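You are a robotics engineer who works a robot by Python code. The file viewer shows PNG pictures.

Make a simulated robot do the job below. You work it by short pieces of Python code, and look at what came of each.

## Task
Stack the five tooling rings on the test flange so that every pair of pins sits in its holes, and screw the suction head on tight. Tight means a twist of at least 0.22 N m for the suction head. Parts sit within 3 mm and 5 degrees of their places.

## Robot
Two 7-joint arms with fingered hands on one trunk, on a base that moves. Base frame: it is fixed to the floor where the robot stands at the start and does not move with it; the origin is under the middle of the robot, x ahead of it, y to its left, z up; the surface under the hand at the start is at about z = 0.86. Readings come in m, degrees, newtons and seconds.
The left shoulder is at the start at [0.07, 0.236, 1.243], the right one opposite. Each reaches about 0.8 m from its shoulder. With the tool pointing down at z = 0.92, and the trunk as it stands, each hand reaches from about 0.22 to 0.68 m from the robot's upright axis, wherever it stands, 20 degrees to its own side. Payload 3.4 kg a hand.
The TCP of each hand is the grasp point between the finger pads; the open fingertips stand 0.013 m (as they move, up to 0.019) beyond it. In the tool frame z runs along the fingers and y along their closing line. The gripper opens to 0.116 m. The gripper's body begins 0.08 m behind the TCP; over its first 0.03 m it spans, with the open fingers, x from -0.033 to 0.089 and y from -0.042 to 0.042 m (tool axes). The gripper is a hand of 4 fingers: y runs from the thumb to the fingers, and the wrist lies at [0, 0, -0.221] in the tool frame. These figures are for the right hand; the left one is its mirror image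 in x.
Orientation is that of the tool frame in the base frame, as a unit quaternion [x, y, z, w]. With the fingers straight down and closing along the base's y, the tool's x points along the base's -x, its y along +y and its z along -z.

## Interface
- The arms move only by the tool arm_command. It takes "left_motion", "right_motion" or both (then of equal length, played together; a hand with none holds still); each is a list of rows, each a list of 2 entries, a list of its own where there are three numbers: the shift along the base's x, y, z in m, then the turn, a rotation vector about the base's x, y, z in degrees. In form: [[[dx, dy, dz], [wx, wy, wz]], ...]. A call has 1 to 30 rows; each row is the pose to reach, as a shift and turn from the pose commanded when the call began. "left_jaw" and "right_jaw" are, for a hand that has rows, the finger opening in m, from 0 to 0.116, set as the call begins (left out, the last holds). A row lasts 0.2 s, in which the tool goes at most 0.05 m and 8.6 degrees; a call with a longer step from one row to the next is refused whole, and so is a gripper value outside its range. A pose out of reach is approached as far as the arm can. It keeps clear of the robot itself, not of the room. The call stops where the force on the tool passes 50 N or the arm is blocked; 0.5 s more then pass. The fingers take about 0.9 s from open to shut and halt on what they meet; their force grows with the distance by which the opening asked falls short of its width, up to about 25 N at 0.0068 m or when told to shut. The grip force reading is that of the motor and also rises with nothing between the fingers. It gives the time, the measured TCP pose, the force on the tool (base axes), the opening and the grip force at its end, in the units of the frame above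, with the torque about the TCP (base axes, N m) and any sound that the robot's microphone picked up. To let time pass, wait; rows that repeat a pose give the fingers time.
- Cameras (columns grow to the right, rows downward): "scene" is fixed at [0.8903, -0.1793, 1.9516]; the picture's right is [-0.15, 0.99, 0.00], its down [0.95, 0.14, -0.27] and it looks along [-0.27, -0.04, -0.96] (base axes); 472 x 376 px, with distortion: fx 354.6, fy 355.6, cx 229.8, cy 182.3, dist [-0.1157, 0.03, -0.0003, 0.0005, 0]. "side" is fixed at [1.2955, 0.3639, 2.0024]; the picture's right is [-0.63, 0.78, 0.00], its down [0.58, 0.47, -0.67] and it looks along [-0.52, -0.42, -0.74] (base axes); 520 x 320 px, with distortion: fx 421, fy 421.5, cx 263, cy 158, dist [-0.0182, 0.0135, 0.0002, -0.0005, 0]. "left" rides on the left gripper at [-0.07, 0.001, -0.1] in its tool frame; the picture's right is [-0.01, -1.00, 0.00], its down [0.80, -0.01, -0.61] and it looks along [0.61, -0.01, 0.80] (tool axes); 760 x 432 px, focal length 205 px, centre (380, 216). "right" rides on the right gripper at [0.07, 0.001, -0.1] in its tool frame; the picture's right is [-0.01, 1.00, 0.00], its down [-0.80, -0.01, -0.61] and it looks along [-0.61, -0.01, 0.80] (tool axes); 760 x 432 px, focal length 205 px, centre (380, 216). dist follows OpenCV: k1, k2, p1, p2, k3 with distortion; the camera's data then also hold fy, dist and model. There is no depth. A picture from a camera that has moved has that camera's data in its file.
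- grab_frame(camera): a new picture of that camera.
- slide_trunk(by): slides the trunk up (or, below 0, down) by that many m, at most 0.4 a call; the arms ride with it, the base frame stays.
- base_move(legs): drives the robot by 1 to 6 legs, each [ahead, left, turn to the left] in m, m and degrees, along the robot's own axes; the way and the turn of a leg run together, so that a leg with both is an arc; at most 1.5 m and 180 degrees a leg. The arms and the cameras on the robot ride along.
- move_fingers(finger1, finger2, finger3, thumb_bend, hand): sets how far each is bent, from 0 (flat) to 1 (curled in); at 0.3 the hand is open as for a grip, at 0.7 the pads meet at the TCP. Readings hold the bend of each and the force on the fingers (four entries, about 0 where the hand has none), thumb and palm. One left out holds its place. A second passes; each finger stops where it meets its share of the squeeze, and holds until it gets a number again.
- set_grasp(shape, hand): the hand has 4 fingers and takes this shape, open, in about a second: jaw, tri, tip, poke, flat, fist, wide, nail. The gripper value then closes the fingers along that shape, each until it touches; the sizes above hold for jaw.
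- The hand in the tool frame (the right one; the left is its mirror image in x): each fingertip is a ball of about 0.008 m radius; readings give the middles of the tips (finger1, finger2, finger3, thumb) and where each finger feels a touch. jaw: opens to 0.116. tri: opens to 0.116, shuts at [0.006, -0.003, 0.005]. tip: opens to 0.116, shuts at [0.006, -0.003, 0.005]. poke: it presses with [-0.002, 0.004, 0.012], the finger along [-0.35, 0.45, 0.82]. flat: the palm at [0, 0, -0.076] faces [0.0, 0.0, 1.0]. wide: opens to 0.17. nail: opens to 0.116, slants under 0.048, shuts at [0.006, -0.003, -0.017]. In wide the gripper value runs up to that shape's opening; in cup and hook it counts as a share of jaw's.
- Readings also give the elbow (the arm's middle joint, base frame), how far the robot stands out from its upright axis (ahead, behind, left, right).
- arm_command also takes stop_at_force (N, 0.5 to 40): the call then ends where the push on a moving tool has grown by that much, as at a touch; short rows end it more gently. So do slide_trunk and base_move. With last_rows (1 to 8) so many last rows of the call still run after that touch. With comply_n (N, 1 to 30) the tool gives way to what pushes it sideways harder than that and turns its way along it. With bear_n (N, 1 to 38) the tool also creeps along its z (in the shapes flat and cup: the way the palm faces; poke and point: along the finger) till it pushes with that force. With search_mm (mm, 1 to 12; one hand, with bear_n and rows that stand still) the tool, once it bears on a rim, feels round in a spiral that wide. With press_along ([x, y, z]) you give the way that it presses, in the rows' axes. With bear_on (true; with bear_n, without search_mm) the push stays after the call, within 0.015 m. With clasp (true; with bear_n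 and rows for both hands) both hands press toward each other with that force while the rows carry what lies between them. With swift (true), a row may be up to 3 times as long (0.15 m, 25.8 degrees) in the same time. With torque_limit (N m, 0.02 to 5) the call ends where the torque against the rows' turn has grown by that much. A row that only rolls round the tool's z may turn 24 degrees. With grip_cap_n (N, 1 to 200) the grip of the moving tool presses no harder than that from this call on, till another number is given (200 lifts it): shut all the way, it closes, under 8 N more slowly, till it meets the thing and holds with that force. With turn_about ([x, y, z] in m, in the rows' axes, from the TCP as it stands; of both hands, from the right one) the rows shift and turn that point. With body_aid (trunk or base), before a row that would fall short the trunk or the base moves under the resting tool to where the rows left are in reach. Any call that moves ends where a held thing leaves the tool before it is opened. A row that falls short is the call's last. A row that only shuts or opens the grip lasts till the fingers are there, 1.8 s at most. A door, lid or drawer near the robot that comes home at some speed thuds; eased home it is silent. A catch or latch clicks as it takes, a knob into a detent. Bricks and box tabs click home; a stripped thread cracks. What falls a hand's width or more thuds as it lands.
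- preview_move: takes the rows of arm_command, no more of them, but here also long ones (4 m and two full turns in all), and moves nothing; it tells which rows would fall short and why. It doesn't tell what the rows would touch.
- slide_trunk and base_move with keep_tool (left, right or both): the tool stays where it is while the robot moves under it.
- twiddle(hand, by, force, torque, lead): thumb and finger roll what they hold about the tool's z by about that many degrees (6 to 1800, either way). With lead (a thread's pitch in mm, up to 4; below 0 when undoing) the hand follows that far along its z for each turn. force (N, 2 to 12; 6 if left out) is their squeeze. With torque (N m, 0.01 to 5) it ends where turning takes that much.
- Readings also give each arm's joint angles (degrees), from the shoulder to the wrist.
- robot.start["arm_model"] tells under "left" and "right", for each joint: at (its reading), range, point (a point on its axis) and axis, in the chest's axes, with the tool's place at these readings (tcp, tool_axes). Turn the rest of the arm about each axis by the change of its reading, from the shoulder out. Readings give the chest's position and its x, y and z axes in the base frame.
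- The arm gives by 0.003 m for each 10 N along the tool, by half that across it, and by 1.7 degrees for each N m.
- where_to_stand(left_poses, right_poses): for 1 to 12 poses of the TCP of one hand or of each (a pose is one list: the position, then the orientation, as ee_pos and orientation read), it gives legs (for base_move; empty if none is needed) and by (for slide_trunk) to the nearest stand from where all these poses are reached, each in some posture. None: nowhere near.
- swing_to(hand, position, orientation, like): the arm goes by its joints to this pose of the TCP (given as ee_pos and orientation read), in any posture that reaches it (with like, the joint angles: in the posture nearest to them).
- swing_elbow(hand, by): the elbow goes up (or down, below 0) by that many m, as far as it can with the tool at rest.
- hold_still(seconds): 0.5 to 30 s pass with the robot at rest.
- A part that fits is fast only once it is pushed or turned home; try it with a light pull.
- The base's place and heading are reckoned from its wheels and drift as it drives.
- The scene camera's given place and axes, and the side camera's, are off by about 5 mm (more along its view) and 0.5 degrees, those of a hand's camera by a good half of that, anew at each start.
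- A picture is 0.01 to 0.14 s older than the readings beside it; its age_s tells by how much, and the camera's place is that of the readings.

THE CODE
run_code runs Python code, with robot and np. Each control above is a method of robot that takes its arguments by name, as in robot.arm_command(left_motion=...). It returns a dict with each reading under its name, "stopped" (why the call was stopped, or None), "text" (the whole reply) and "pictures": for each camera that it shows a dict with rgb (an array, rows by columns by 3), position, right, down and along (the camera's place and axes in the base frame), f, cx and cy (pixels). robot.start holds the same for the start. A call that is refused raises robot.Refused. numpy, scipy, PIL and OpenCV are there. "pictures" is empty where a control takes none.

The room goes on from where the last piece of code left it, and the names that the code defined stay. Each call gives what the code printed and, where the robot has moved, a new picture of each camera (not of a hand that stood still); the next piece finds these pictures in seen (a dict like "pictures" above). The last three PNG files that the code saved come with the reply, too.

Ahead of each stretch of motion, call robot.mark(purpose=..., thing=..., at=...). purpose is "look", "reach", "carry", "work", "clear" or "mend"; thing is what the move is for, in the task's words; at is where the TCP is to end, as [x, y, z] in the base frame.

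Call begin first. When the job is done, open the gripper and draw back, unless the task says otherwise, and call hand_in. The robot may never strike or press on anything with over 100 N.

Request:
begin()

```text
The code runs in /workdir/runs/start0.
t: 0.0
left_ee_pos: [0.4742, -0.0047, 1.2867]
left_orientation: [0.0, 1.0, 0.001, 0.0]
left_force: [0.1, 0.0, 0.1]
left_wrist_torque: [-0.03, 0.01, -0.01]
left_width: 0.1157
left_grip_force: 0.0
left_shape: jaw
left_bend: [0.3, 0.3, 0.3, 0.3]
left_finger forces: [0.0, 0.1, 0.0, 0.0, 0.0, 0.0]
left_fingertips: [[-0.0196, 0.0663, 0.0048], [0.0187, 0.0666, 0.0046], [0.0186, -0.066, 0.0051], [-0.0191, -0.0658, 0.0051]]
left_joint angles: [117.6, 2.4, -79.1, 55.5, -72.4, 114.6, -30.3]
left_elbow: [0.3084, 0.2199, 1.377]
right_ee_pos: [0.3742, -0.4504, 1.2129]
right_orientation: [-0.001, 1.0, 0.0, 0.0]
right_force: [0.0, -0.2, -0.2]
right_wrist_torque: [0.05, -0.01, 0.01]
right_width: 0.1159
right_grip_force: 0.1
right_shape: jaw
right_bend: [0.3, 0.3, 0.3, 0.3]
right_finger forces: [0.0, 0.0, 0.0, 0.1, 0.0, 0.0]
right_fingertips: [[0.0189, 0.0655, 0.0052], [-0.0189, 0.0664, 0.0055], [-0.0184, -0.0656, 0.0056], [0.0191, -0.0661, 0.005]]
right_joint angles: [11.1, 122.1, -0.2, 100.0, -56.7, 95.4, 98.3]
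right_elbow: [0.0699, -0.4683, 1.3923]
trunk travel left (down, up): [-0.75, 0.19]
robot x, y, heading: [-0.0024, 0.0005, 0.0]
stands out: [0.57, 0.263, 0.292, 0.538]
chest position: [0.0032, -0.003, 1.2437]
chest axes: [[1.0, 0.0, -0.0023], [0.0, 1.0, 0.0016], [0.0023, -0.0016, 1.0]]
at 0 s; pictures: scene, right, left, side
```

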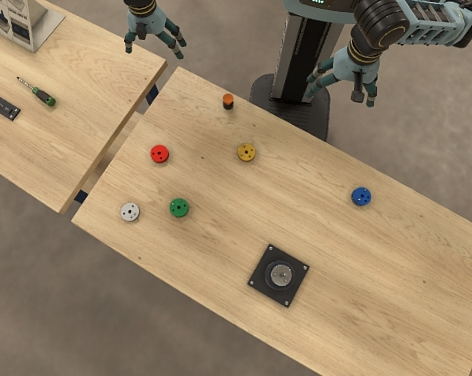

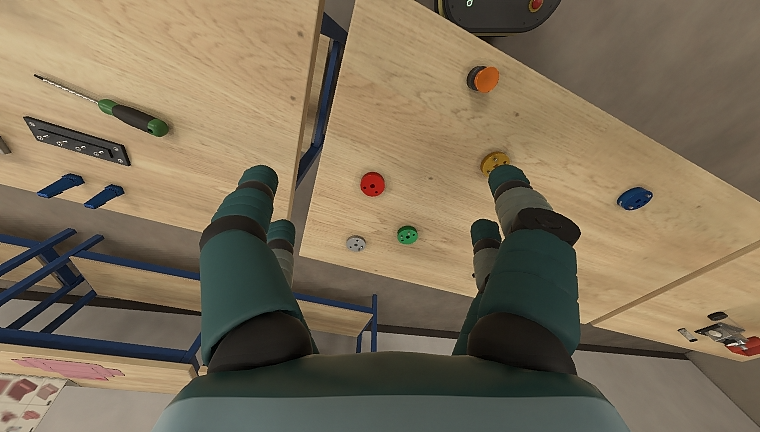

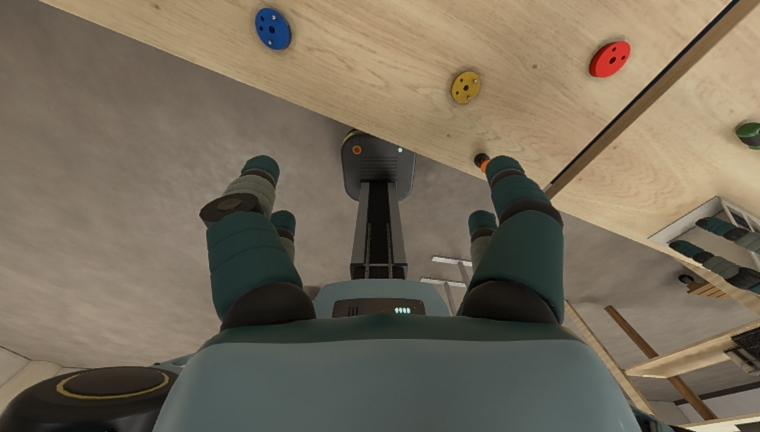

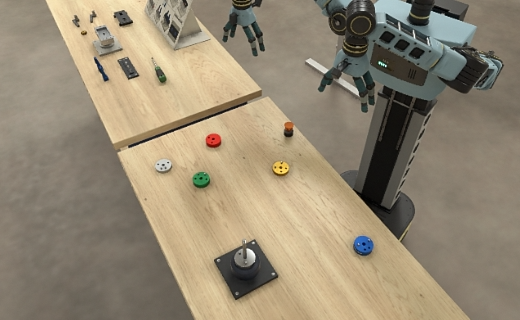

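```python
import cv2, os
from PIL import Image
S=robot.start
print(S.keys())
P0=S['pictures']
for k,p in P0.items():
    print(k,{a:(b if a!='rgb' else b.shape) for a,b in p.items()})
print(S['arm_model'])
def crop(img,cx,cy,r,sc):
    im=Image.fromarray(img).crop((cx-r,cy-r,cx+r,cy+r)).resize((2*r*sc,2*r*sc),Image.BICUBIC)
    return np.array(im)
rows=[]
sc=P0['scene']['rgb']; sd=P0['side']['rgb']
a=[crop(sc,x,y,16,8) for x,y in [(130,212),(179,208),(160,154),(246,152),(361,196),(228,101),(281,274)]]
b=[crop(sd,x,y,16,8) for x,y in [(163,165),(201,180),(213,141),(281,168),(363,245),(288,129),(245,258)]]
Image.fromarray(np.vstack([np.hstack(a),np.hstack(b)])).save('c1.png')
r=P0['right']['rgb']; l=P0['left']['rgb']
a=[crop(r,x,y,24,6) for x,y in [(356,243),(407,235),(372,184),(495,163),(634,198),(483,79)]]
b=[crop(l,x,y,24,6) for x,y in [(272,28),(466,87),(610,59),(484,162),(272,28),(272,28)]]
Image.fromarray(np.vstack([np.hstack(a),np.hstack(b)])).save('c2.png')
print(os.listdir('.'))
```

```text
dict_keys(['stopped', 'text', 't', 'left_ee_pos', 'left_orientation', 'left_force', 'left_wrist_torque', 'left_width', 'left_grip_force', 'left_shape', 'left_bend', 'left_finger forces', 'left_fingertips', 'left_joint angles', 'left_elbow', 'right_ee_pos', 'right_orientation', 'right_force', 'right_wrist_torque', 'right_width', 'right_grip_force', 'right_shape', 'right_bend', 'right_finger forces', 'right_fingertips', 'right_joint angles', 'right_elbow', 'trunk travel left (down, up)', 'robot x, y, heading', 'stands out', 'chest position', 'chest axes', 'pictures', 'arm_model'])
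scene {'position': array([ 0.8903, -0.1793,  1.9516]), 'right': array([-0.1484,  0.9889,  0.    ]), 'down': array([ 0.9519,  0.1428, -0.2711]), 'along': array([-0.2681, -0.0402, -0.9625]), 'f': 354.6, 'cx': 229.8, 'cy': 182.3, 'fy': 355.6, 'dist': array([-0.1157,  0.03  , -0.0003,  0.0005,  0.    ]), 'model': 'radial', 'age_s': 0.047, 'rgb': (376, 472, 3)}
right {'position': array([ 0.3045, -0.4486,  1.3145]), 'right': array([9.8e-03, 1.0e+00, 9.0e-04]), 'down': array([ 0.7957, -0.0083,  0.6056]), 'along': array([ 0.6056, -0.0052, -0.7957]), 'f': 205.2, 'cx': 380.0, 'cy': 216.0, 'age_s': 0.052, 'rgb': (432, 760, 3)}
left {'position': array([ 0.5445, -0.0029,  1.3859]), 'right': array([ 0.0079, -1.    , -0.001 ]), 'down': array([-0.7946, -0.0069,  0.6072]), 'along': array([-0.6072, -0.004 , -0.7946]), 'f': 205.2, 'cx': 380.0, 'cy': 216.0, 'age_s': 0.051, 'rgb': (432, 760, 3)}
side {'position': array([1.2955, 0.3639, 2.0024]), 'right': array([-0.6277,  0.7785,  0.    ]), 'down': array([ 0.5769,  0.4652, -0.6714]), 'along': array([-0.5226, -0.4214, -0.7411]), 'f': 421.0, 'cx': 263.0, 'cy': 158.0, 'fy': 421.5, 'dist': array([-0.0182,  0.0135,  0.0002, -0.0005,  0.    ]), 'model': 'radial', 'age_s': 0.063, 'rgb': (320, 520, 3)}
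{'left': {'at': [117.64, 2.43, -79.07, 55.52, -72.37, 114.57, -30.34], 'range': [[-66.0, 170.0], [-23.0, 147.0], [-147.0, 147.0], [2.0, 144.0], [-164.0, 164.0], [-115.0, 115.0], [-172.0, 172.0]], 'point': [[0.0671, 0.1712, 0.0], [0.0671, 0.2381, -0.0001], [0.1396, 0.2416, 0.0381], [0.3074, 0.2218, 0.1326], [0.3736, 0.1626, 0.1812], [0.4681, 0.0008, 0.2677], [0.4683, 0.0006, 0.2127]], 'axis': [[0.0, -1.0, 0.0016], [-0.466, 0.0014, 0.8848], [-0.884, -0.0431, -0.4655], [0.4647, -0.1909, -0.8647], [-0.4578, 0.784, -0.4191], [0.8631, 0.5051, 0.002], [-0.0036, 0.0022, 1.0]], 'slides': [False, False, False, False, False, False, False], 'tcp': [0.4689, 0.0003, 0.0463], 'tool_axes': [[-1.0, 0.0, -0.0036], [0.0, 1.0, -0.0022], [0.0036, -0.0022, -1.0]]}, 'right': {'at': [11.06, 122.13, -0.23, 99.99, -56.73, 95.38, 98.35], 'range': [[-66.0, 170.0], [-23.0, 147.0], [-147.0, 147.0], [2.0, 144.0], [-164.0, 164.0], [-115.0, 115.0], [-172.0, 172.0]], 'point': [[0.0671, -0.1672, 0.0005], [0.0671, -0.2341, 0.0006], [0.0586, -0.3035, 0.0435], [0.067, -0.4655, 0.1492], [0.1646, -0.4753, 0.1743], [0.3678, -0.4454, 0.1944], [0.368, -0.4455, 0.1394]], 'axis': [[0.0, -1.0, 0.0016], [-0.981, -0.0003, -0.1942], [-0.1033, -0.846, 0.523], [-0.1605, 0.5331, 0.8307], [0.9846, 0.145, 0.0973], [-0.1454, 0.9894, -0.0027], [0.0039, -0.0021, -1.0]], 'slides': [False, False, False, False, False, False, False], 'tcp': [0.3686, -0.4459, -0.027], 'tool_axes': [[-1.0, -0.0003, -0.0039], [-0.0003, 1.0, -0.0021], [0.0039, -0.0021, -1.0]]}}
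['now.json', '.link', '.new', '.mark', 'c2.png', '.shown', 'printed.txt', 'c1.png', 'pics']
at 0 s; pictures: c1.png, c2.png
```

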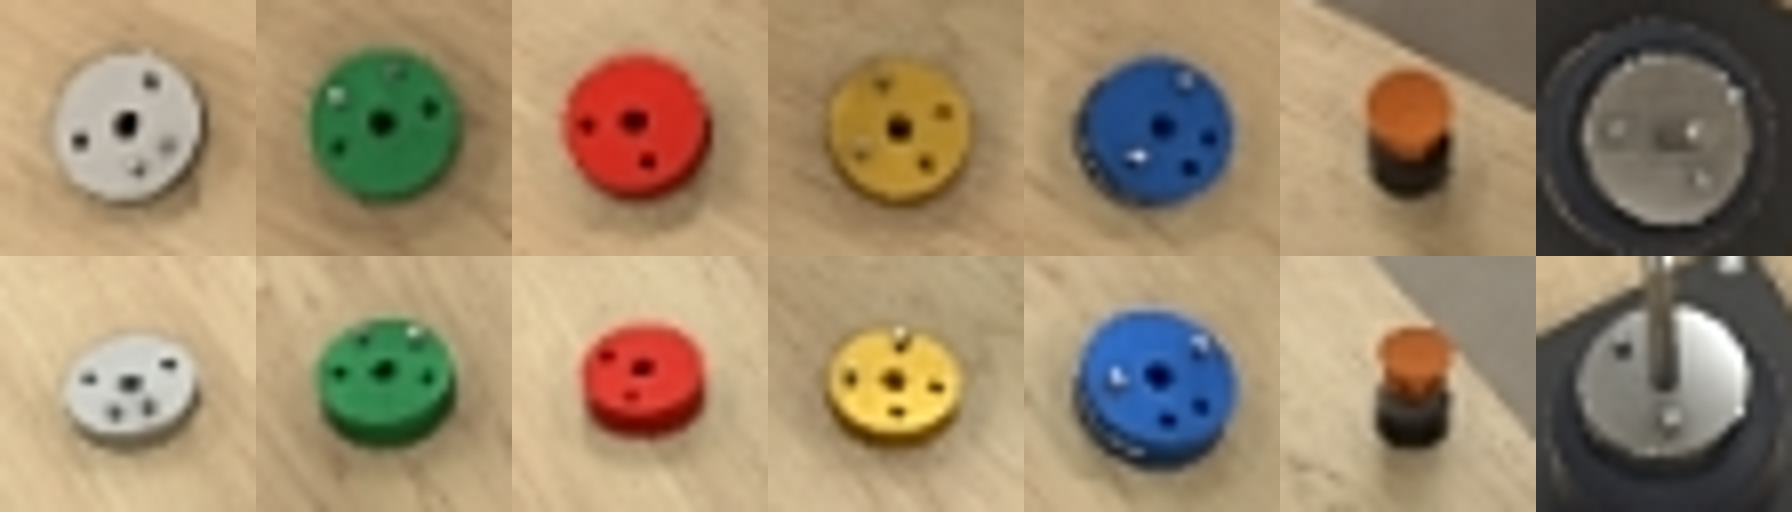

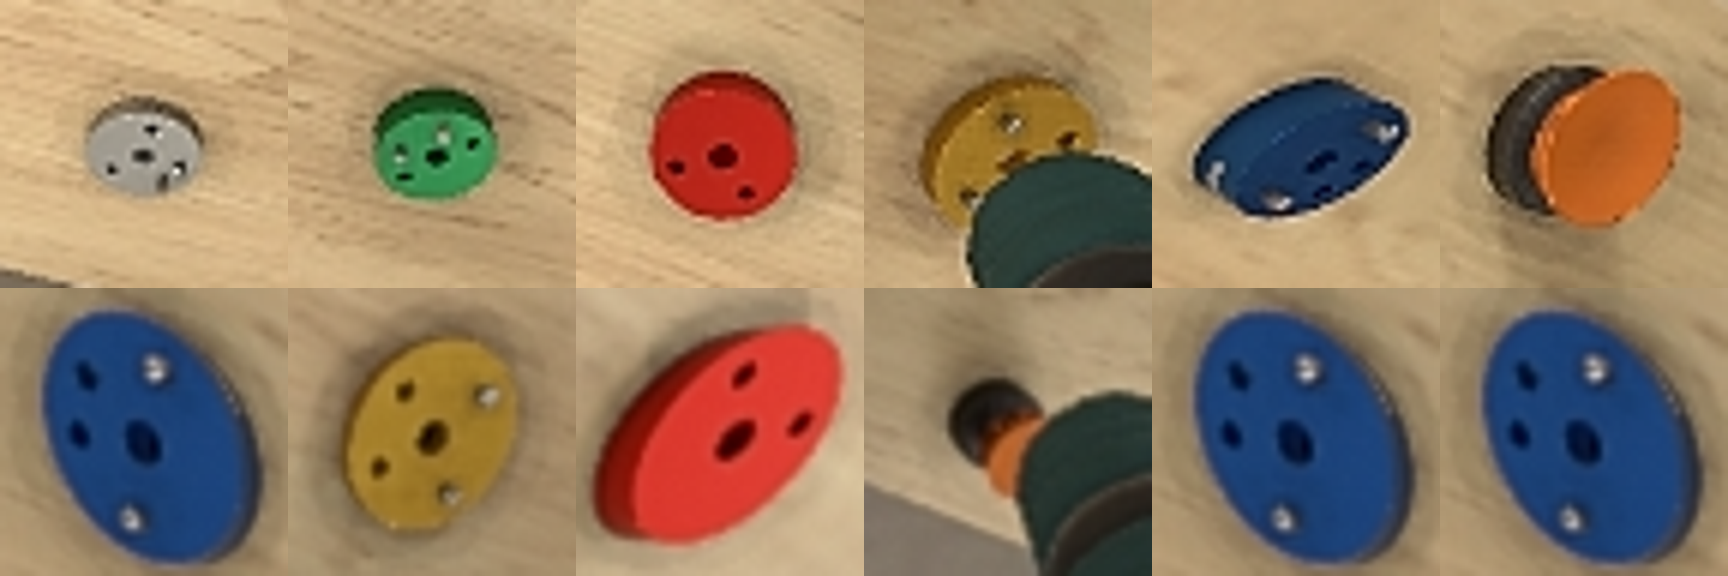

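```python
from scipy.spatial.transform import Rotation as R
from scipy.optimize import least_squares
from scipy import ndimage as ndi
def cam(p):
    Rm=np.array([p['right'],p['down'],p['along']],float)
    u,s,vt=np.linalg.svd(Rm); Rm=u@vt
    return Rm,np.array(p['position'],float)
def proj(p,X):
    X=np.asarray(X,float); Rm,c=cam(p)
    Y=(X-c)@Rm.T
    x=Y[...,0]/Y[...,2]; y=Y[...,1]/Y[...,2]
    if p.get('dist') is not None:
        k1,k2,p1,p2,k3=p['dist']; r2=x*x+y*y; f=1+k1*r2+k2*r2**2+k3*r2**3
        x,y=x*f+2*p1*x*y+p2*(r2+2*x*x), y*f+p1*(r2+2*y*y)+2*p2*x*y
    return np.stack([p['f']*x+p['cx'],p.get('fy',p['f'])*y+p['cy']],-1)
def ray(p,uv):
    Rm,c=cam(p)
    K=np.array([[p['f'],0,p['cx']],[0,p.get('fy',p['f']),p['cy']],[0,0,1.]])
    d=p.get('dist'); d=np.zeros(5) if d is None else np.array(d,float)
    xy=cv2.undistortPoints(np.array([[uv]],float),K,d)[0,0]
    v=np.array([xy[0],xy[1],1.])@Rm
    return c,v/np.linalg.norm(v)
def onz(p,uv,z):
    c,v=ray(p,uv); return c+v*(z-c[2])/v[2]
def tri(obs):
    A=np.zeros((3,3));b=np.zeros(3)
    for p,uv in obs:
        c,v=ray(p,uv); M=np.eye(3)-np.outer(v,v); A+=M;b+=M@c
    X=np.linalg.solve(A,b)
    return X,[np.round(proj(p,X)-np.array(uv),2) for p,uv in obs]
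def rect(p,c,z,half=0.04,n=320,img=None):
    # top view: picture right = +x, up = +y
    g=(np.arange(n)+0.5)/n*2*half-half
    X=np.stack([c[0]+g[None,:]+0*g[:,None],c[1]-g[:,None]+0*g[None,:],np.full((n,n),z)],-1)
    uv=proj(p,X).astype(np.float32)
    return cv2.remap(p['rgb'] if img is None else img,uv[...,0],uv[...,1],cv2.INTER_CUBIC)
# centre holes in crops -> pixel coordinates
def cc(cx,cy,r,s,x,y): return (cx-r+(x+0.5)/s-0.5, cy-r+(y+0.5)/s-0.5)
sc_=P0['scene'];sd_=P0['side'];r_=P0['right'];l_=P0['left']
obs={
'white':[(sc_,cc(130,212,16,8,126,124)),(sd_,cc(163,165,16,8,130,384-256)),(r_,cc(356,243,24,6,143,156))],
'green':[(sc_,cc(179,208,16,8,382-256,122)),(sd_,cc(201,180,16,8,384-256,370-256)),(r_,cc(407,235,24,6,437-288,157))],
'red':[(sc_,cc(160,154,16,8,634-512,121)),(sd_,cc(213,141,16,8,643-512,367-256)),(r_,cc(372,184,24,6,723-576,156)),(l_,cc(610,59,24,6,737-576,439-288))],
'yellow':[(sc_,cc(246,152,16,8,899-768,128)),(sd_,cc(281,168,16,8,894-768,380-256)),(l_,cc(466,87,24,6,432-288,438-288))],
'blue':[(sc_,cc(361,196,16,8,1162-1024,126)),(sd_,cc(363,245,16,8,1159-1024,375-256)),(r_,cc(634,198,24,6,1322-1152,161)),(l_,cc(272,28,24,6,143,442-288))],
'head':[(sc_,cc(228,101,16,8,1409-1280,107)),(sd_,cc(288,129,16,8,1414-1280,351-256)),(r_,cc(483,79,24,6,1607-1440,148))],
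'flange':[(sc_,cc(281,274,16,8,1668-1536,139)),(sd_,cc(245,258,16,8,1663-1536,382-256))],
}
pos={}
for k,o in obs.items():
    X,res=tri(o); pos[k]=X; print(k,X.round(4),res)
g=robot.grab_frame(camera='scene'); print(g.keys()); 
g2=g['pictures']['scene']['rgb'].astype(float)
print(np.std(g2-sc.astype(float)))
```

```text
white [ 0.7406 -0.5254  0.8797] [array([-2.87,  3.19]), array([ 3.49, -0.95]), array([ 0.07, -0.24])]
green [ 0.7043 -0.3744  0.8868] [array([-2.47,  2.9 ]), array([ 3.19, -1.03]), array([-0.01, -0.13])]
red [ 0.5419 -0.4684  0.8825] [array([-1.82,  3.71]), array([3.3 , 0.81]), array([ 0.41, -0.09]), array([4.62, 3.44])]
yellow [ 0.4962 -0.1886  0.8864] [array([-0.71,  3.19]), array([ 3.09, -0.19]), array([3.72, 1.73])]
blue [0.5846 0.1881 0.8905] [array([-0.94,  2.77]), array([ 1.93, -1.09]), array([ 2.41, -0.4 ]), array([2.71, 0.81])]
head [ 0.3319 -0.2782  0.9217] [array([-2.47,  2.1 ]), array([ 2.76, -0.96]), array([0.07, 0.75])]
flange [ 0.8591 -0.0444  0.9287] [array([-2.2 ,  2.45]), array([ 3.11, -0.99])]
dict_keys(['stopped', 'text', 'taken', 'pictures'])
1.0848510730133094
at 0 s; pictures: none, as the robot has not moved
```

```python
def avg(camera,n=8):
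    ps=[robot.grab_frame(camera=camera)['pictures'][camera] for i in range(n)]
    p=dict(ps[0]); p['rgb']=np.mean([q['rgb'].astype(float) for q in ps],0).round().astype(np.uint8); return p
A0={k:avg(k,6) for k in ['scene','side','left','right']}
for k in A0: print(k,A0[k]['position'],A0[k]['along'])
def adj(p,d):
    q=dict(p); Rm,c=cam(p); Rn=Rm@R.from_rotvec(d[3:]).as_matrix().T
    q['position']=c+d[:3]; q['right'],q['down'],q['along']=Rn; return q
names=list(obs); cams={'scene':sc_,'side':sd_,'right':r_,'left':l_}
def cname(p): return [k for k in cams if cams[k] is p][0]
def resid(x):
    cs={k:adj(cams[k],x[6*i:6*i+6]) for i,k in enumerate(cams)}
    r=[]
    for j,n in enumerate(names):
        X=x[24+3*j:27+3*j]
        for p,uv in obs[n]: r+=list((proj(cs[cname(p)],X)-np.array(uv))/0.3)
    for i,k in enumerate(cams):
        s=1 if i<2 else 0.55
        r+=list(x[6*i:6*i+3]/(0.005*s))+list(x[6*i+3:6*i+6]/(np.radians(0.5)*s))
    return np.array(r)
x0=np.concatenate([np.zeros(24)]+[pos[n] for n in names])
sol=least_squares(resid,x0)
for i,k in enumerate(cams): print(k,(sol.x[6*i:6*i+3]*1000).round(1),np.degrees(sol.x[6*i+3:6*i+6]).round(2))
for j,n in enumerate(names): pos[n]=sol.x[24+3*j:27+3*j]; print(n,pos[n].round(4))
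print(np.round(sol.fun[:-24]*0.3,2))
C0={k:adj(A0[k],sol.x[6*i:6*i+6]) for i,k in enumerate(cams)}
rows=[]
for k in ['scene','side','right','left']:
    rows.append(np.hstack([rect(C0[k],pos[n],pos[n][2],0.04,280) for n in ['white','green','red','yellow','blue','flange']]))
Image.fromarray(np.vstack(rows)).save('c1.png')
```

```text
scene [ 0.8903 -0.1793  1.9516] [-0.2681 -0.0402 -0.9625]
side [1.2955 0.3639 2.0024] [-0.5226 -0.4214 -0.7411]
left [ 0.5445 -0.0029  1.3859] [-0.6072 -0.004  -0.7946]
right [ 0.3045 -0.4486  1.3145] [ 0.6056 -0.0052 -0.7957]
scene [ 4.8 -0.4  4.5] [ 0.01 -0.51  0.1 ]
side [-2.3 -0.3 -2.5] [ 0.25 -0.1  -0.49]
right [ 0.7  0.9 -3.7] [-0.04  0.14  0.36]
left [-1.5 -0.7  3. ] [-0.26  0.12 -0.33]
white [ 0.7433 -0.5224  0.8731]
green [ 0.707  -0.3708  0.879 ]
red [ 0.5419 -0.4672  0.8785]
yellow [ 0.494  -0.1887  0.8735]
blue [0.5853 0.1946 0.8794]
head [ 0.3302 -0.2738  0.9083]
flange [ 0.8653 -0.0389  0.9297]
[-0.09  0.08 -0.   -0.1   0.11 -0.08  0.03 -0.01  0.04  0.02 -0.05  0.03
  0.03  0.04 -0.06  0.16  0.05 -0.    0.08  0.11  0.03 -0.09 -0.11  0.02
 -0.03 -0.02  0.05  0.03 -0.09 -0.05  0.01 -0.08 -0.03 -0.02 -0.03 -0.05
  0.21 -0.01 -0.06  0.05 -0.03  0.03  0.05 -0.01]
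at 0 s; pictures: c1.png
```

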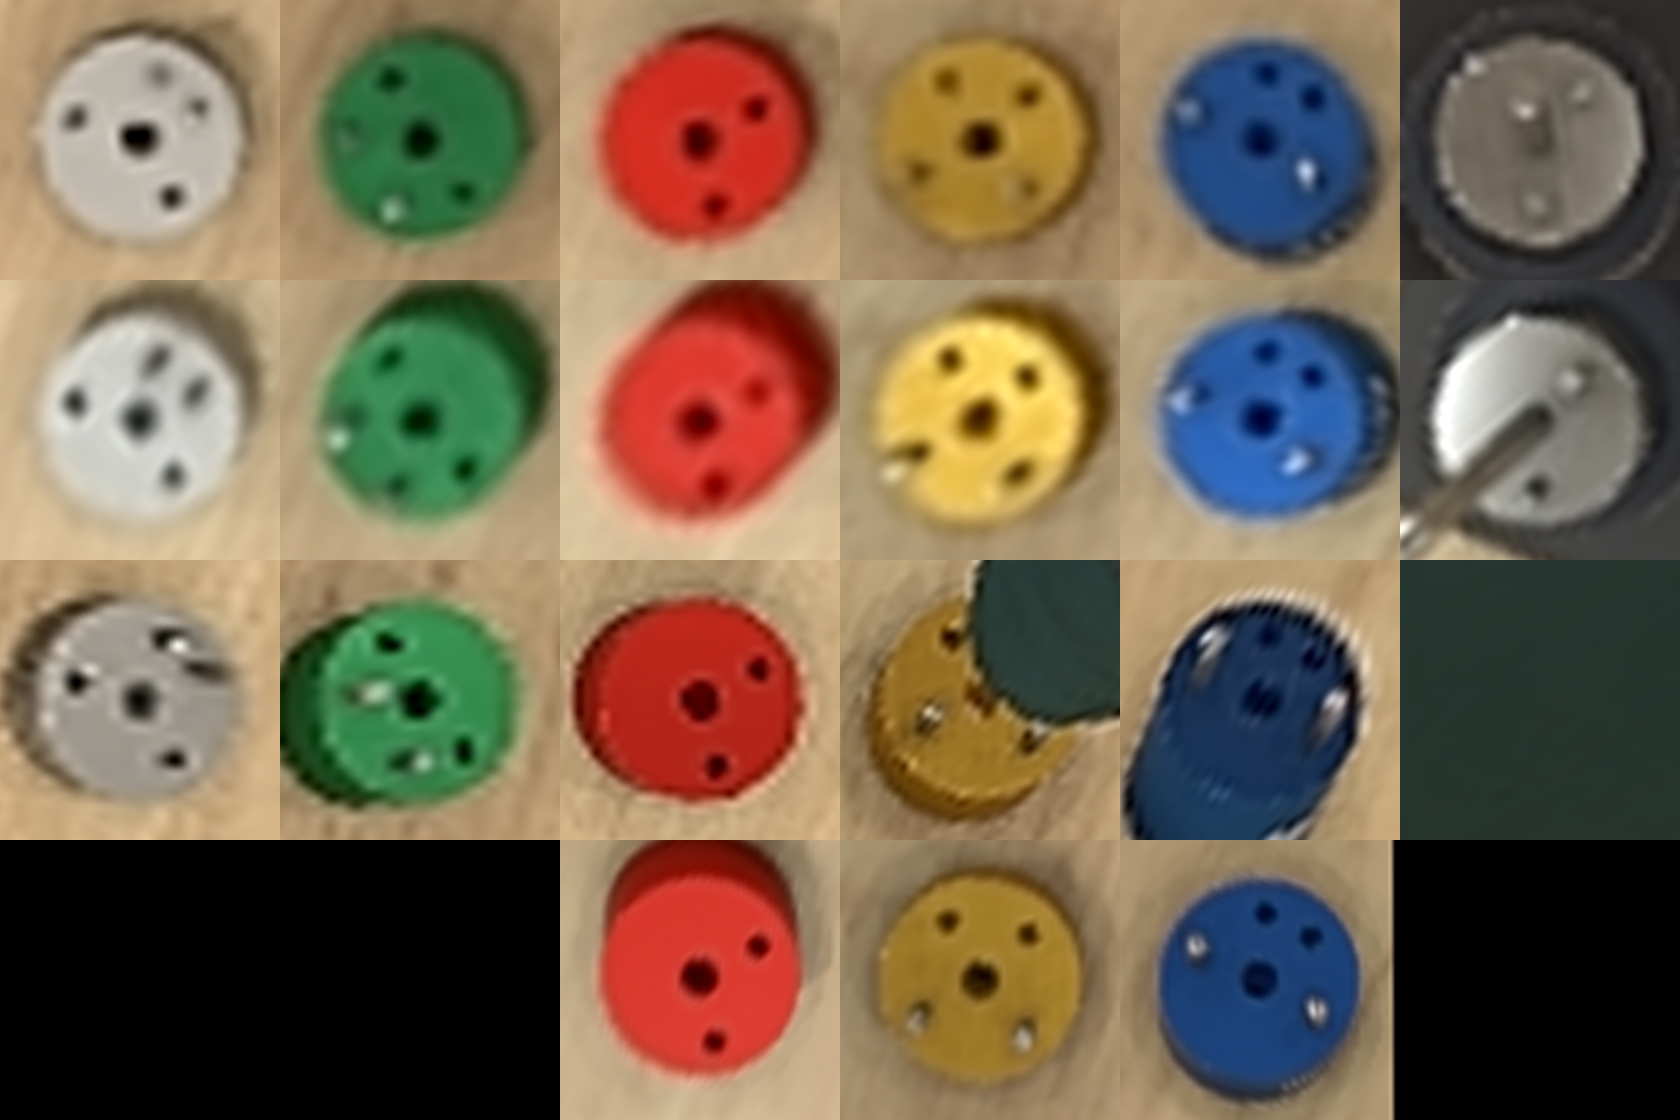

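```python
def big(p,x0,y0,x1,y1,s):
    return np.array(Image.fromarray(p['rgb']).crop((x0,y0,x1,y1)).resize(((x1-x0)*s,(y1-y0)*s),Image.BICUBIC))
Image.fromarray(big(C0['side'],0,0,520,320,3)).save('c1.png')
Image.fromarray(np.hstack([big(C0['side'],210,225,285,300,10),big(C0['scene'],243,237,318,312,10)])).save('c2.png')
Image.fromarray(big(C0['scene'],0,0,472,376,3)).save('c3.png')
for uv in [(178,67),(471,220),(72,221),(325,375)]: print(onz(C0['scene'],uv,0.861).round(3))
```

```text
[ 0.208 -0.472  0.861]
[0.609 0.574 0.861]
[ 0.802 -0.704  0.861]
[1.129 0.133 0.861]
at 0 s; pictures: c1.png, c2.png, c3.png
```

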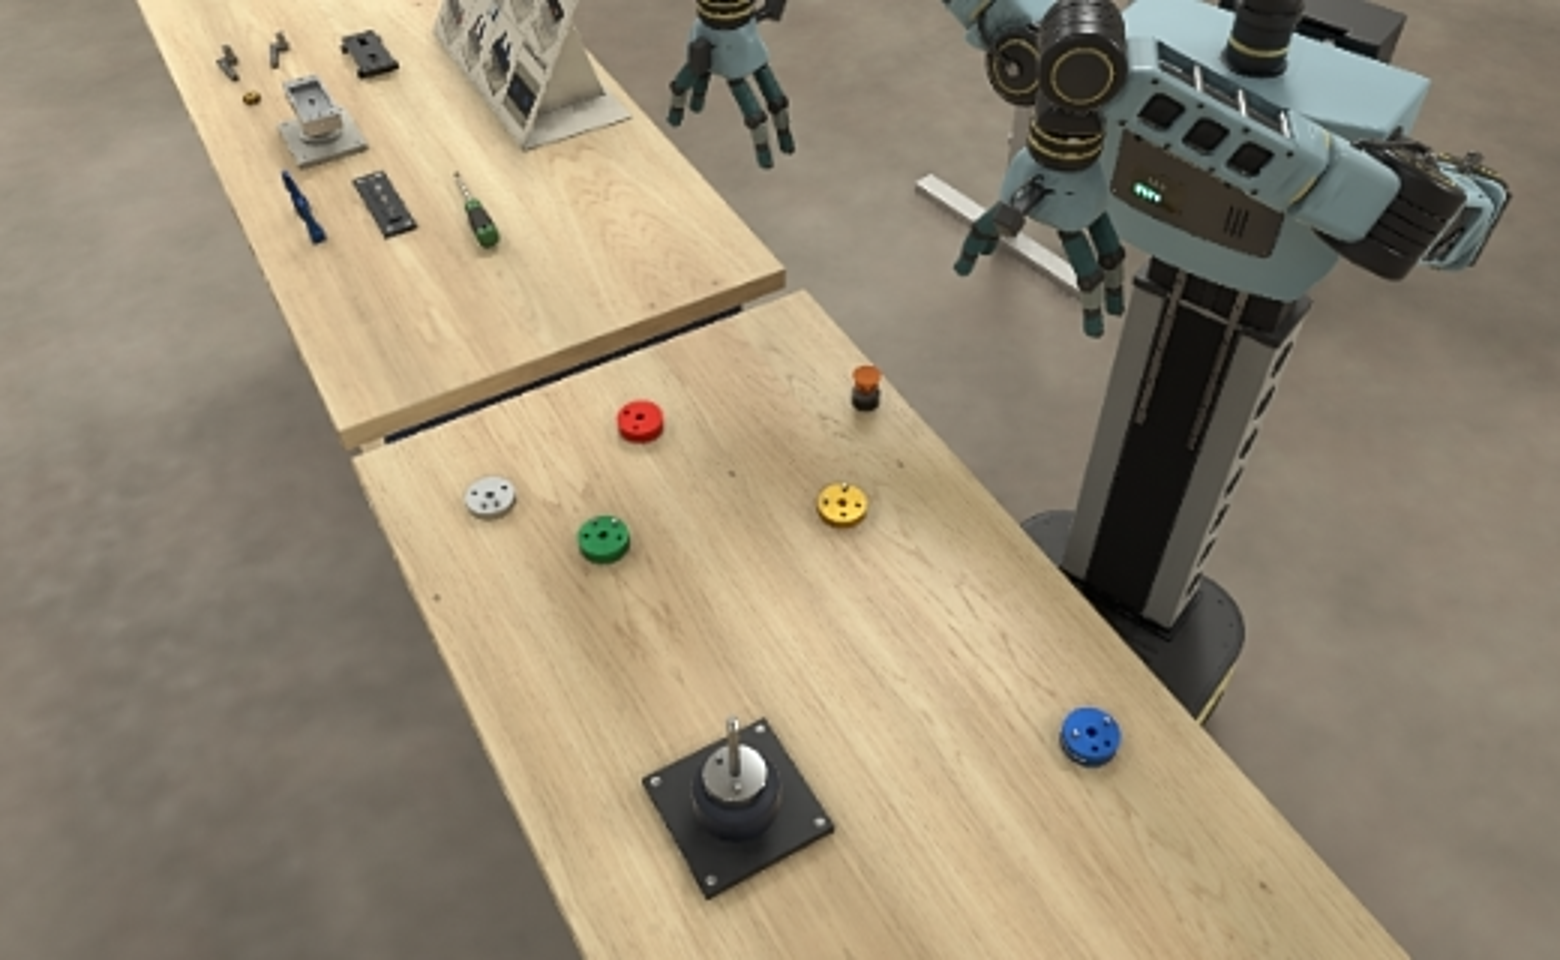

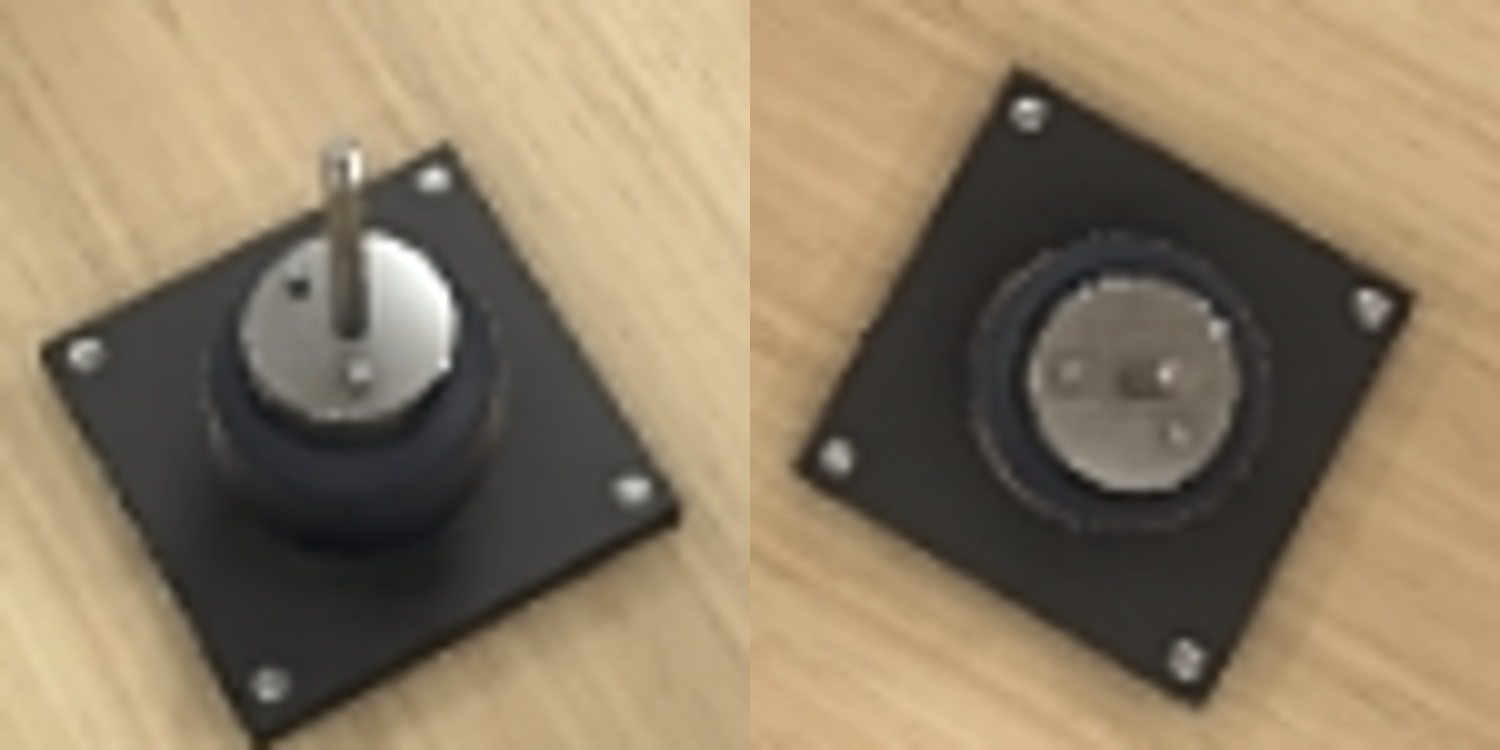

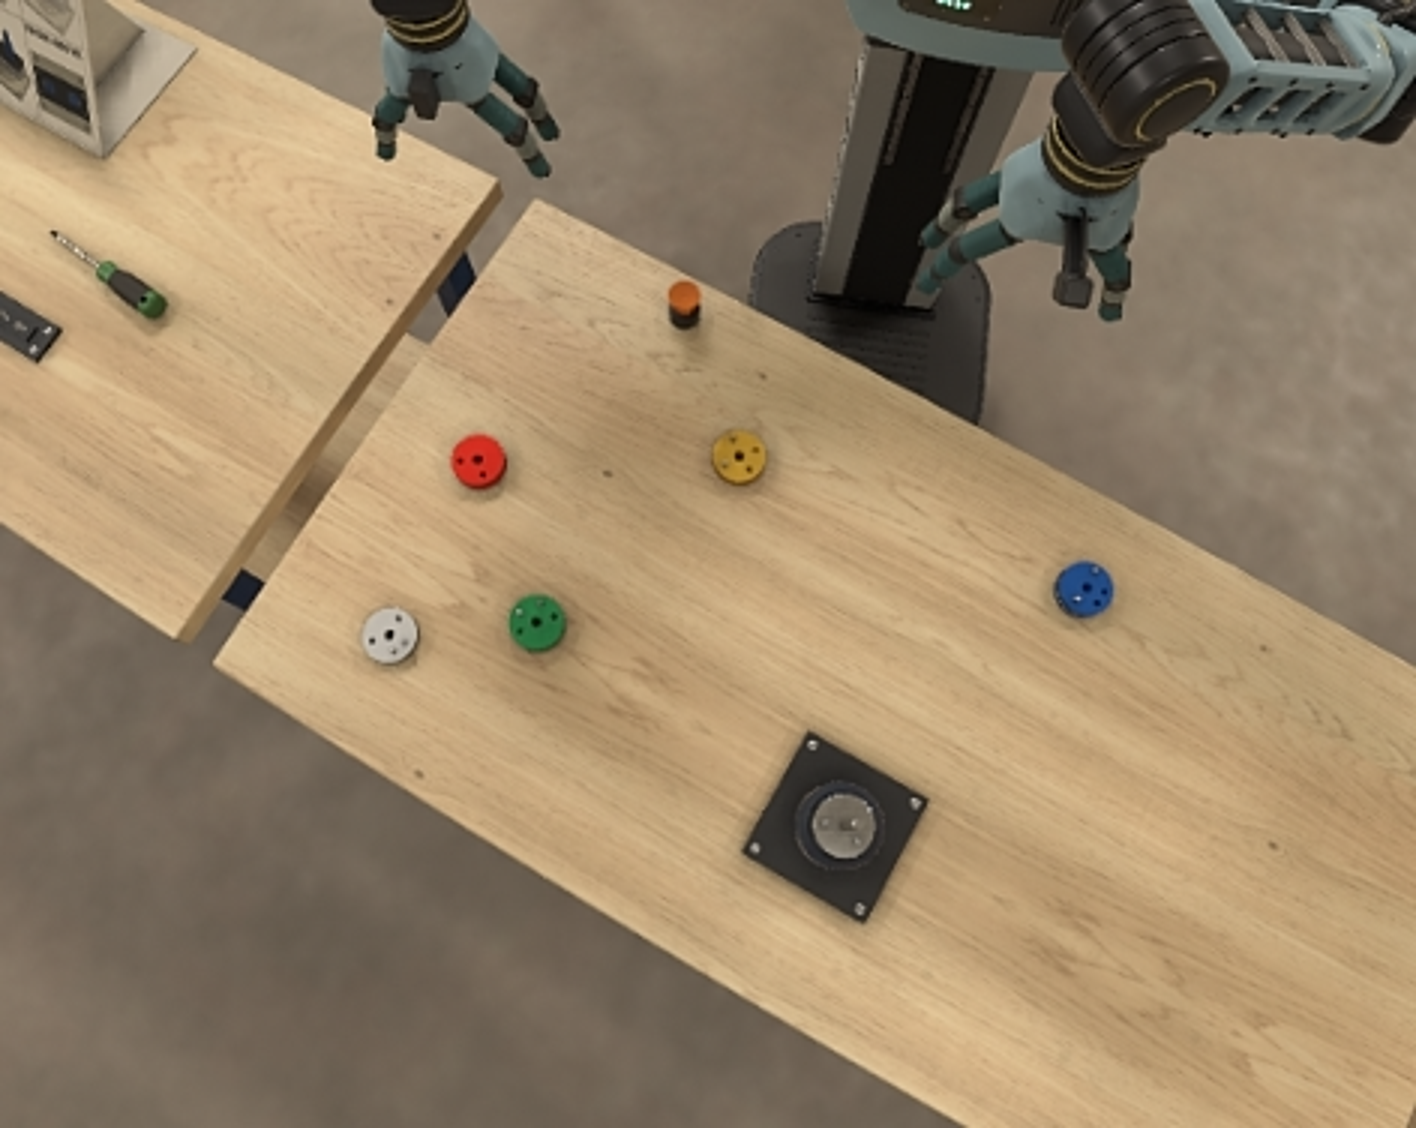

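```python
def px(x,y,s,x0=0,y0=0): return (x0+(x+.5)/s-.5,y0+(y+.5)/s-.5)
sc0,sd0=C0['scene'],C0['side']
print('stud top',tri([(sc0,px(1168-750,376,10,243,237)),(sd0,px(343,155,10,210,225))]))
print('col bottom R',tri([(sc0,px(812,297,3)),(sd0,px(1060,572,3))]))
print('col bottom L',tri([(sc0,px(935,311,3)),(sd0,px(1172,630,3))]))
print('col top L',onz(sd0,px(1275,345,3),1.0), onz(sd0,px(1135,285,3),1.0))
for a,b in [((1029,113),(434,178)),((1369,305),(632,489)),((1186,659),(268,684)),((836,456),(85,353))]:
    print('bolt',tri([(sc0,px(a[0]-750,a[1],10,243,237)),(sd0,px(b[0],b[1],10,210,225))]))
# column in the left camera
for uv in [(361,181),(397,181),(351,279),(407,279),(378,130),(342,160),(416,160)]:
    c,v=ray(C0['left'],uv); print(uv,[ (c+v*(z-c[2])/v[2]).round(3) for z in (0.25,0.86,1.1)])
def Q(yaw): # tool down, yaw about base z from the start attitude
    return (R.from_euler('z',yaw,degrees=True)*R.from_quat([0,1,0,0])).as_quat()
def pose(p,z,yaw): return [float(p[0]),float(p[1]),z]+[float(a) for a in Q(yaw)]
rp=[pose(pos[n],0.875,0) for n in ['white','green','red','yellow','blue','head']]+[pose(pos['flange'],0.94,0),pose(pos['flange'],1.08,0)]
print(robot.where_to_stand(right_poses=rp))
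rp2=[pose(pos[n],0.875,0) for n in ['white','green','red','yellow','head']]+[pose(pos['flange'],0.94,0),pose(pos['flange'],1.08,0)]
print(robot.where_to_stand(right_poses=rp2))
print(robot.where_to_stand(right_poses=rp2,left_poses=[pose(pos['blue'],0.875,0)]+rp2[-2:]))
```

```text
stud top (array([ 0.86315625, -0.04150185,  1.01634141]), [array([ 0.44, -0.46]), array([-0.59,  0.18])])
col bottom R (array([-0.06405347, -0.10394425,  0.23791219]), [array([ 0.28, -0.35]), array([-0.4 ,  0.21])])
col bottom L (array([-0.05269759,  0.11303699,  0.26843591]), [array([ 0.08, -0.1 ]), array([-0.12,  0.07])])
col top L [0.07022079 0.12685441 1.        ] [ 0.07515787 -0.05490831  1.        ]
bolt (array([ 0.78826215, -0.07248974,  0.8736362 ]), [array([ 0.06, -0.06]), array([-0.08,  0.03])])
bolt (array([0.83047314, 0.03651159, 0.87072306]), [array([-0.01,  0.02]), array([ 0.02, -0.01])])
bolt (array([ 0.94079025, -0.0066797 ,  0.87216973]), [array([-0.13,  0.14]), array([ 0.2 , -0.06])])
bolt (array([ 0.89720945, -0.11653003,  0.87180398]), [array([-0.01,  0.01]), array([ 0.01, -0.  ])])
(361, 181) [array([-0.058,  0.109,  0.25 ]), array([0.264, 0.048, 0.86 ]), array([0.39 , 0.025, 1.1  ])]
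(397, 181) [array([-0.058, -0.114,  0.25 ]), array([ 0.264, -0.055,  0.86 ]), array([ 0.39 , -0.032,  1.1  ])]
(351, 279) [array([-1.058,  0.254,  0.25 ]), array([-0.2  ,  0.116,  0.86 ]), array([0.137, 0.062, 1.1  ])]
(407, 279) [array([-1.059, -0.259,  0.25 ]), array([-0.201, -0.122,  0.86 ]), array([ 0.137, -0.068,  1.1  ])]
(378, 130) [array([0.243, 0.002, 0.25 ]), array([ 0.404, -0.001,  0.86 ]), array([ 0.467, -0.002,  1.1  ])]
(342, 160) [array([0.077, 0.211, 0.25 ]), array([0.327, 0.096, 0.86 ]), array([0.425, 0.051, 1.1  ])]
(416, 160) [array([ 0.077, -0.217,  0.25 ]), array([ 0.327, -0.103,  0.86 ]), array([ 0.425, -0.058,  1.1  ])]
{'stopped': None, 'text': 'legs: None\nby: None', 'legs': None, 'by': None, 'pictures': {}}
{'stopped': None, 'text': 'legs: None\nby: None', 'legs': None, 'by': None, 'pictures': {}}
{'stopped': None, 'text': 'legs: None\nby: None', 'legs': None, 'by': None, 'pictures': {}}
at 0 s; pictures: scene, side
```

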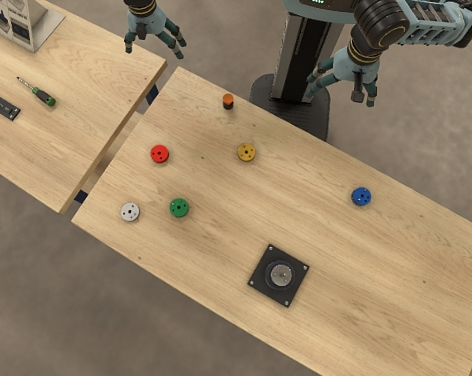

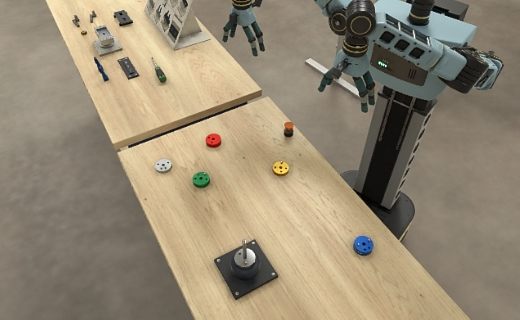

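```python
fl=pos['flange']
def w(**k):
    r=robot.where_to_stand(**k); return r['legs'],r['by']
print('flange R',w(right_poses=[pose(fl,0.94,0),pose(fl,1.08,0)]))
print('flange L',w(left_poses=[pose(fl,0.94,0),pose(fl,1.08,0)]))
for n in ['white','green','red','yellow','blue','head']:
    print(n,'R only',w(right_poses=[pose(pos[n],0.875,0)]),' +flange R',w(right_poses=[pose(pos[n],0.875,0),pose(fl,0.94,0),pose(fl,1.06,0)]))
print('blue L',w(left_poses=[pose(pos['blue'],0.875,0),pose(fl,0.94,0),pose(fl,1.06,0)]))
AM=S['arm_model']
def fk(side,q,full=False):
    m=AM[side]; T=np.eye(4); pts=[]
    for i in range(7):
        a=np.array(m['axis'][i]);a=a/np.linalg.norm(a);p=np.array(m['point'][i])
        pts.append(T[:3,:3]@p+T[:3,3])
        Ri=R.from_rotvec(a*np.radians(q[i]-m['at'][i])).as_matrix()
        Ti=np.eye(4);Ti[:3,:3]=Ri;Ti[:3,3]=p-Ri@p;T=T@Ti
    t=T[:3,:3]@np.array(m['tcp'])+T[:3,3]; Rt=T[:3,:3]@np.array(m['tool_axes']).T
    return (t,Rt,np.array(pts)) if full else (t,Rt)
for side in ['left','right']:
    t,Rt,pts=fk(side,[0,0,0,2,0,0,0],True); print(side,t.round(3),pts.round(3))
    for q4 in [2,10,20,30,60,100,144]:
        t,Rt,pts=fk(side,[0,0,0,q4,0,0,0],True); print(q4,np.linalg.norm(pts[5]-pts[1]).round(3),end='; ')
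```

```text
flange R ([[0.225, 0.225, 0.0], [0.0, 0.0, 30.0]], 0.0)
flange L ([[0.225, 0.225, 0.0], [0.0, 0.0, -90.0]], 0.0)
white R only ([[0.075, -0.15, 0.0], [0.0, 0.0, 30.0]], -0.1)  +flange R ([[1.2, -0.375, 0.0], [0.0, 0.0, -90.0]], 0.0)
green R only ([[0.075, -0.15, 0.0], [0.0, 0.0, 30.0]], -0.1)  +flange R ([[0.225, 0.225, 0.0], [0.0, 0.0, 30.0]], 0.0)
red R only ([[0.075, -0.075, 0.0]], 0.0)  +flange R ([[0.15, 0.075, 0.0], [0.0, 0.0, 60.0]], 0.0)
yellow R only ([], 0.0)  +flange R ([[0.225, 0.225, 0.0], [0.0, 0.0, 30.0]], 0.0)
blue R only ([[0.15, 0.15, 0.0]], -0.1)  +flange R ([[0.225, 0.225, 0.0], [0.0, 0.0, 30.0]], 0.0)
head R only ([], 0.0)  +flange R ([[0.225, 0.225, 0.0], [0.0, 0.0, 30.0]], 0.0)
blue L ([[0.15, 0.075, 0.0], [0.0, 0.0, -90.0]], 0.0)
left [ 0.087  0.237 -0.799] [[ 0.067  0.171  0.   ]
 [ 0.067  0.238 -0.   ]
 [ 0.067  0.238 -0.082]
 [ 0.096  0.238 -0.274]
 [ 0.071  0.237 -0.372]
 [ 0.079  0.237 -0.578]
 [ 0.081  0.237 -0.633]]
2 0.578; 10 0.58; 20 0.578; 30 0.572; 60 0.529; 100 0.415; 144 0.234; right [ 0.087 -0.235 -0.798] [[ 0.067 -0.167  0.   ]
 [ 0.067 -0.234  0.001]
 [ 0.067 -0.234 -0.081]
 [ 0.096 -0.235 -0.273]
 [ 0.071 -0.235 -0.371]
 [ 0.079 -0.235 -0.577]
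 [ 0.081 -0.235 -0.632]]
2 0.578; 10 0.58; 20 0.578; 30 0.572; 60 0.529; 100 0.415; 144 0.235;
at 0 s; pictures: scene, side
```

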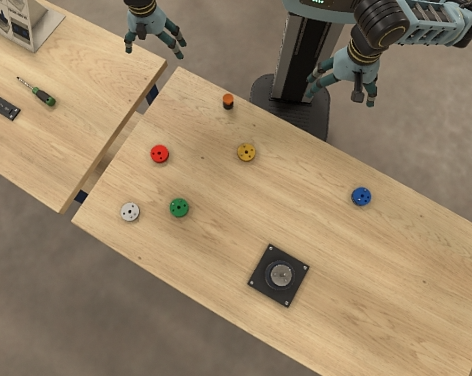

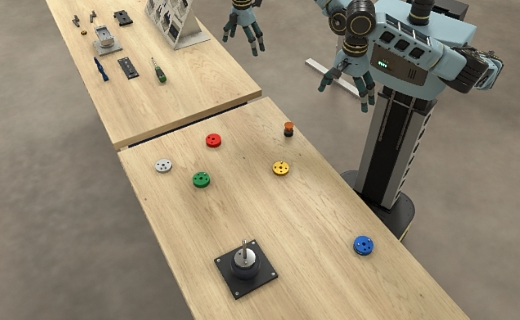

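```python
def gam(im,g=0.6): return (255*(im/255.)**g).astype(np.uint8)
Image.fromarray(gam(big(C0['right'],0,0,760,432,2))).save('c1.png')
Image.fromarray(gam(big(C0['left'],0,0,760,432,2))).save('c2.png')
Image.fromarray(gam(np.hstack([big(C0['right'],270,0,400,220,4),big(C0['right'],420,0,580,220,4)]))).save('c3.png')
```

```text
at 0 s; pictures: c1.png, c2.png, c3.png
```

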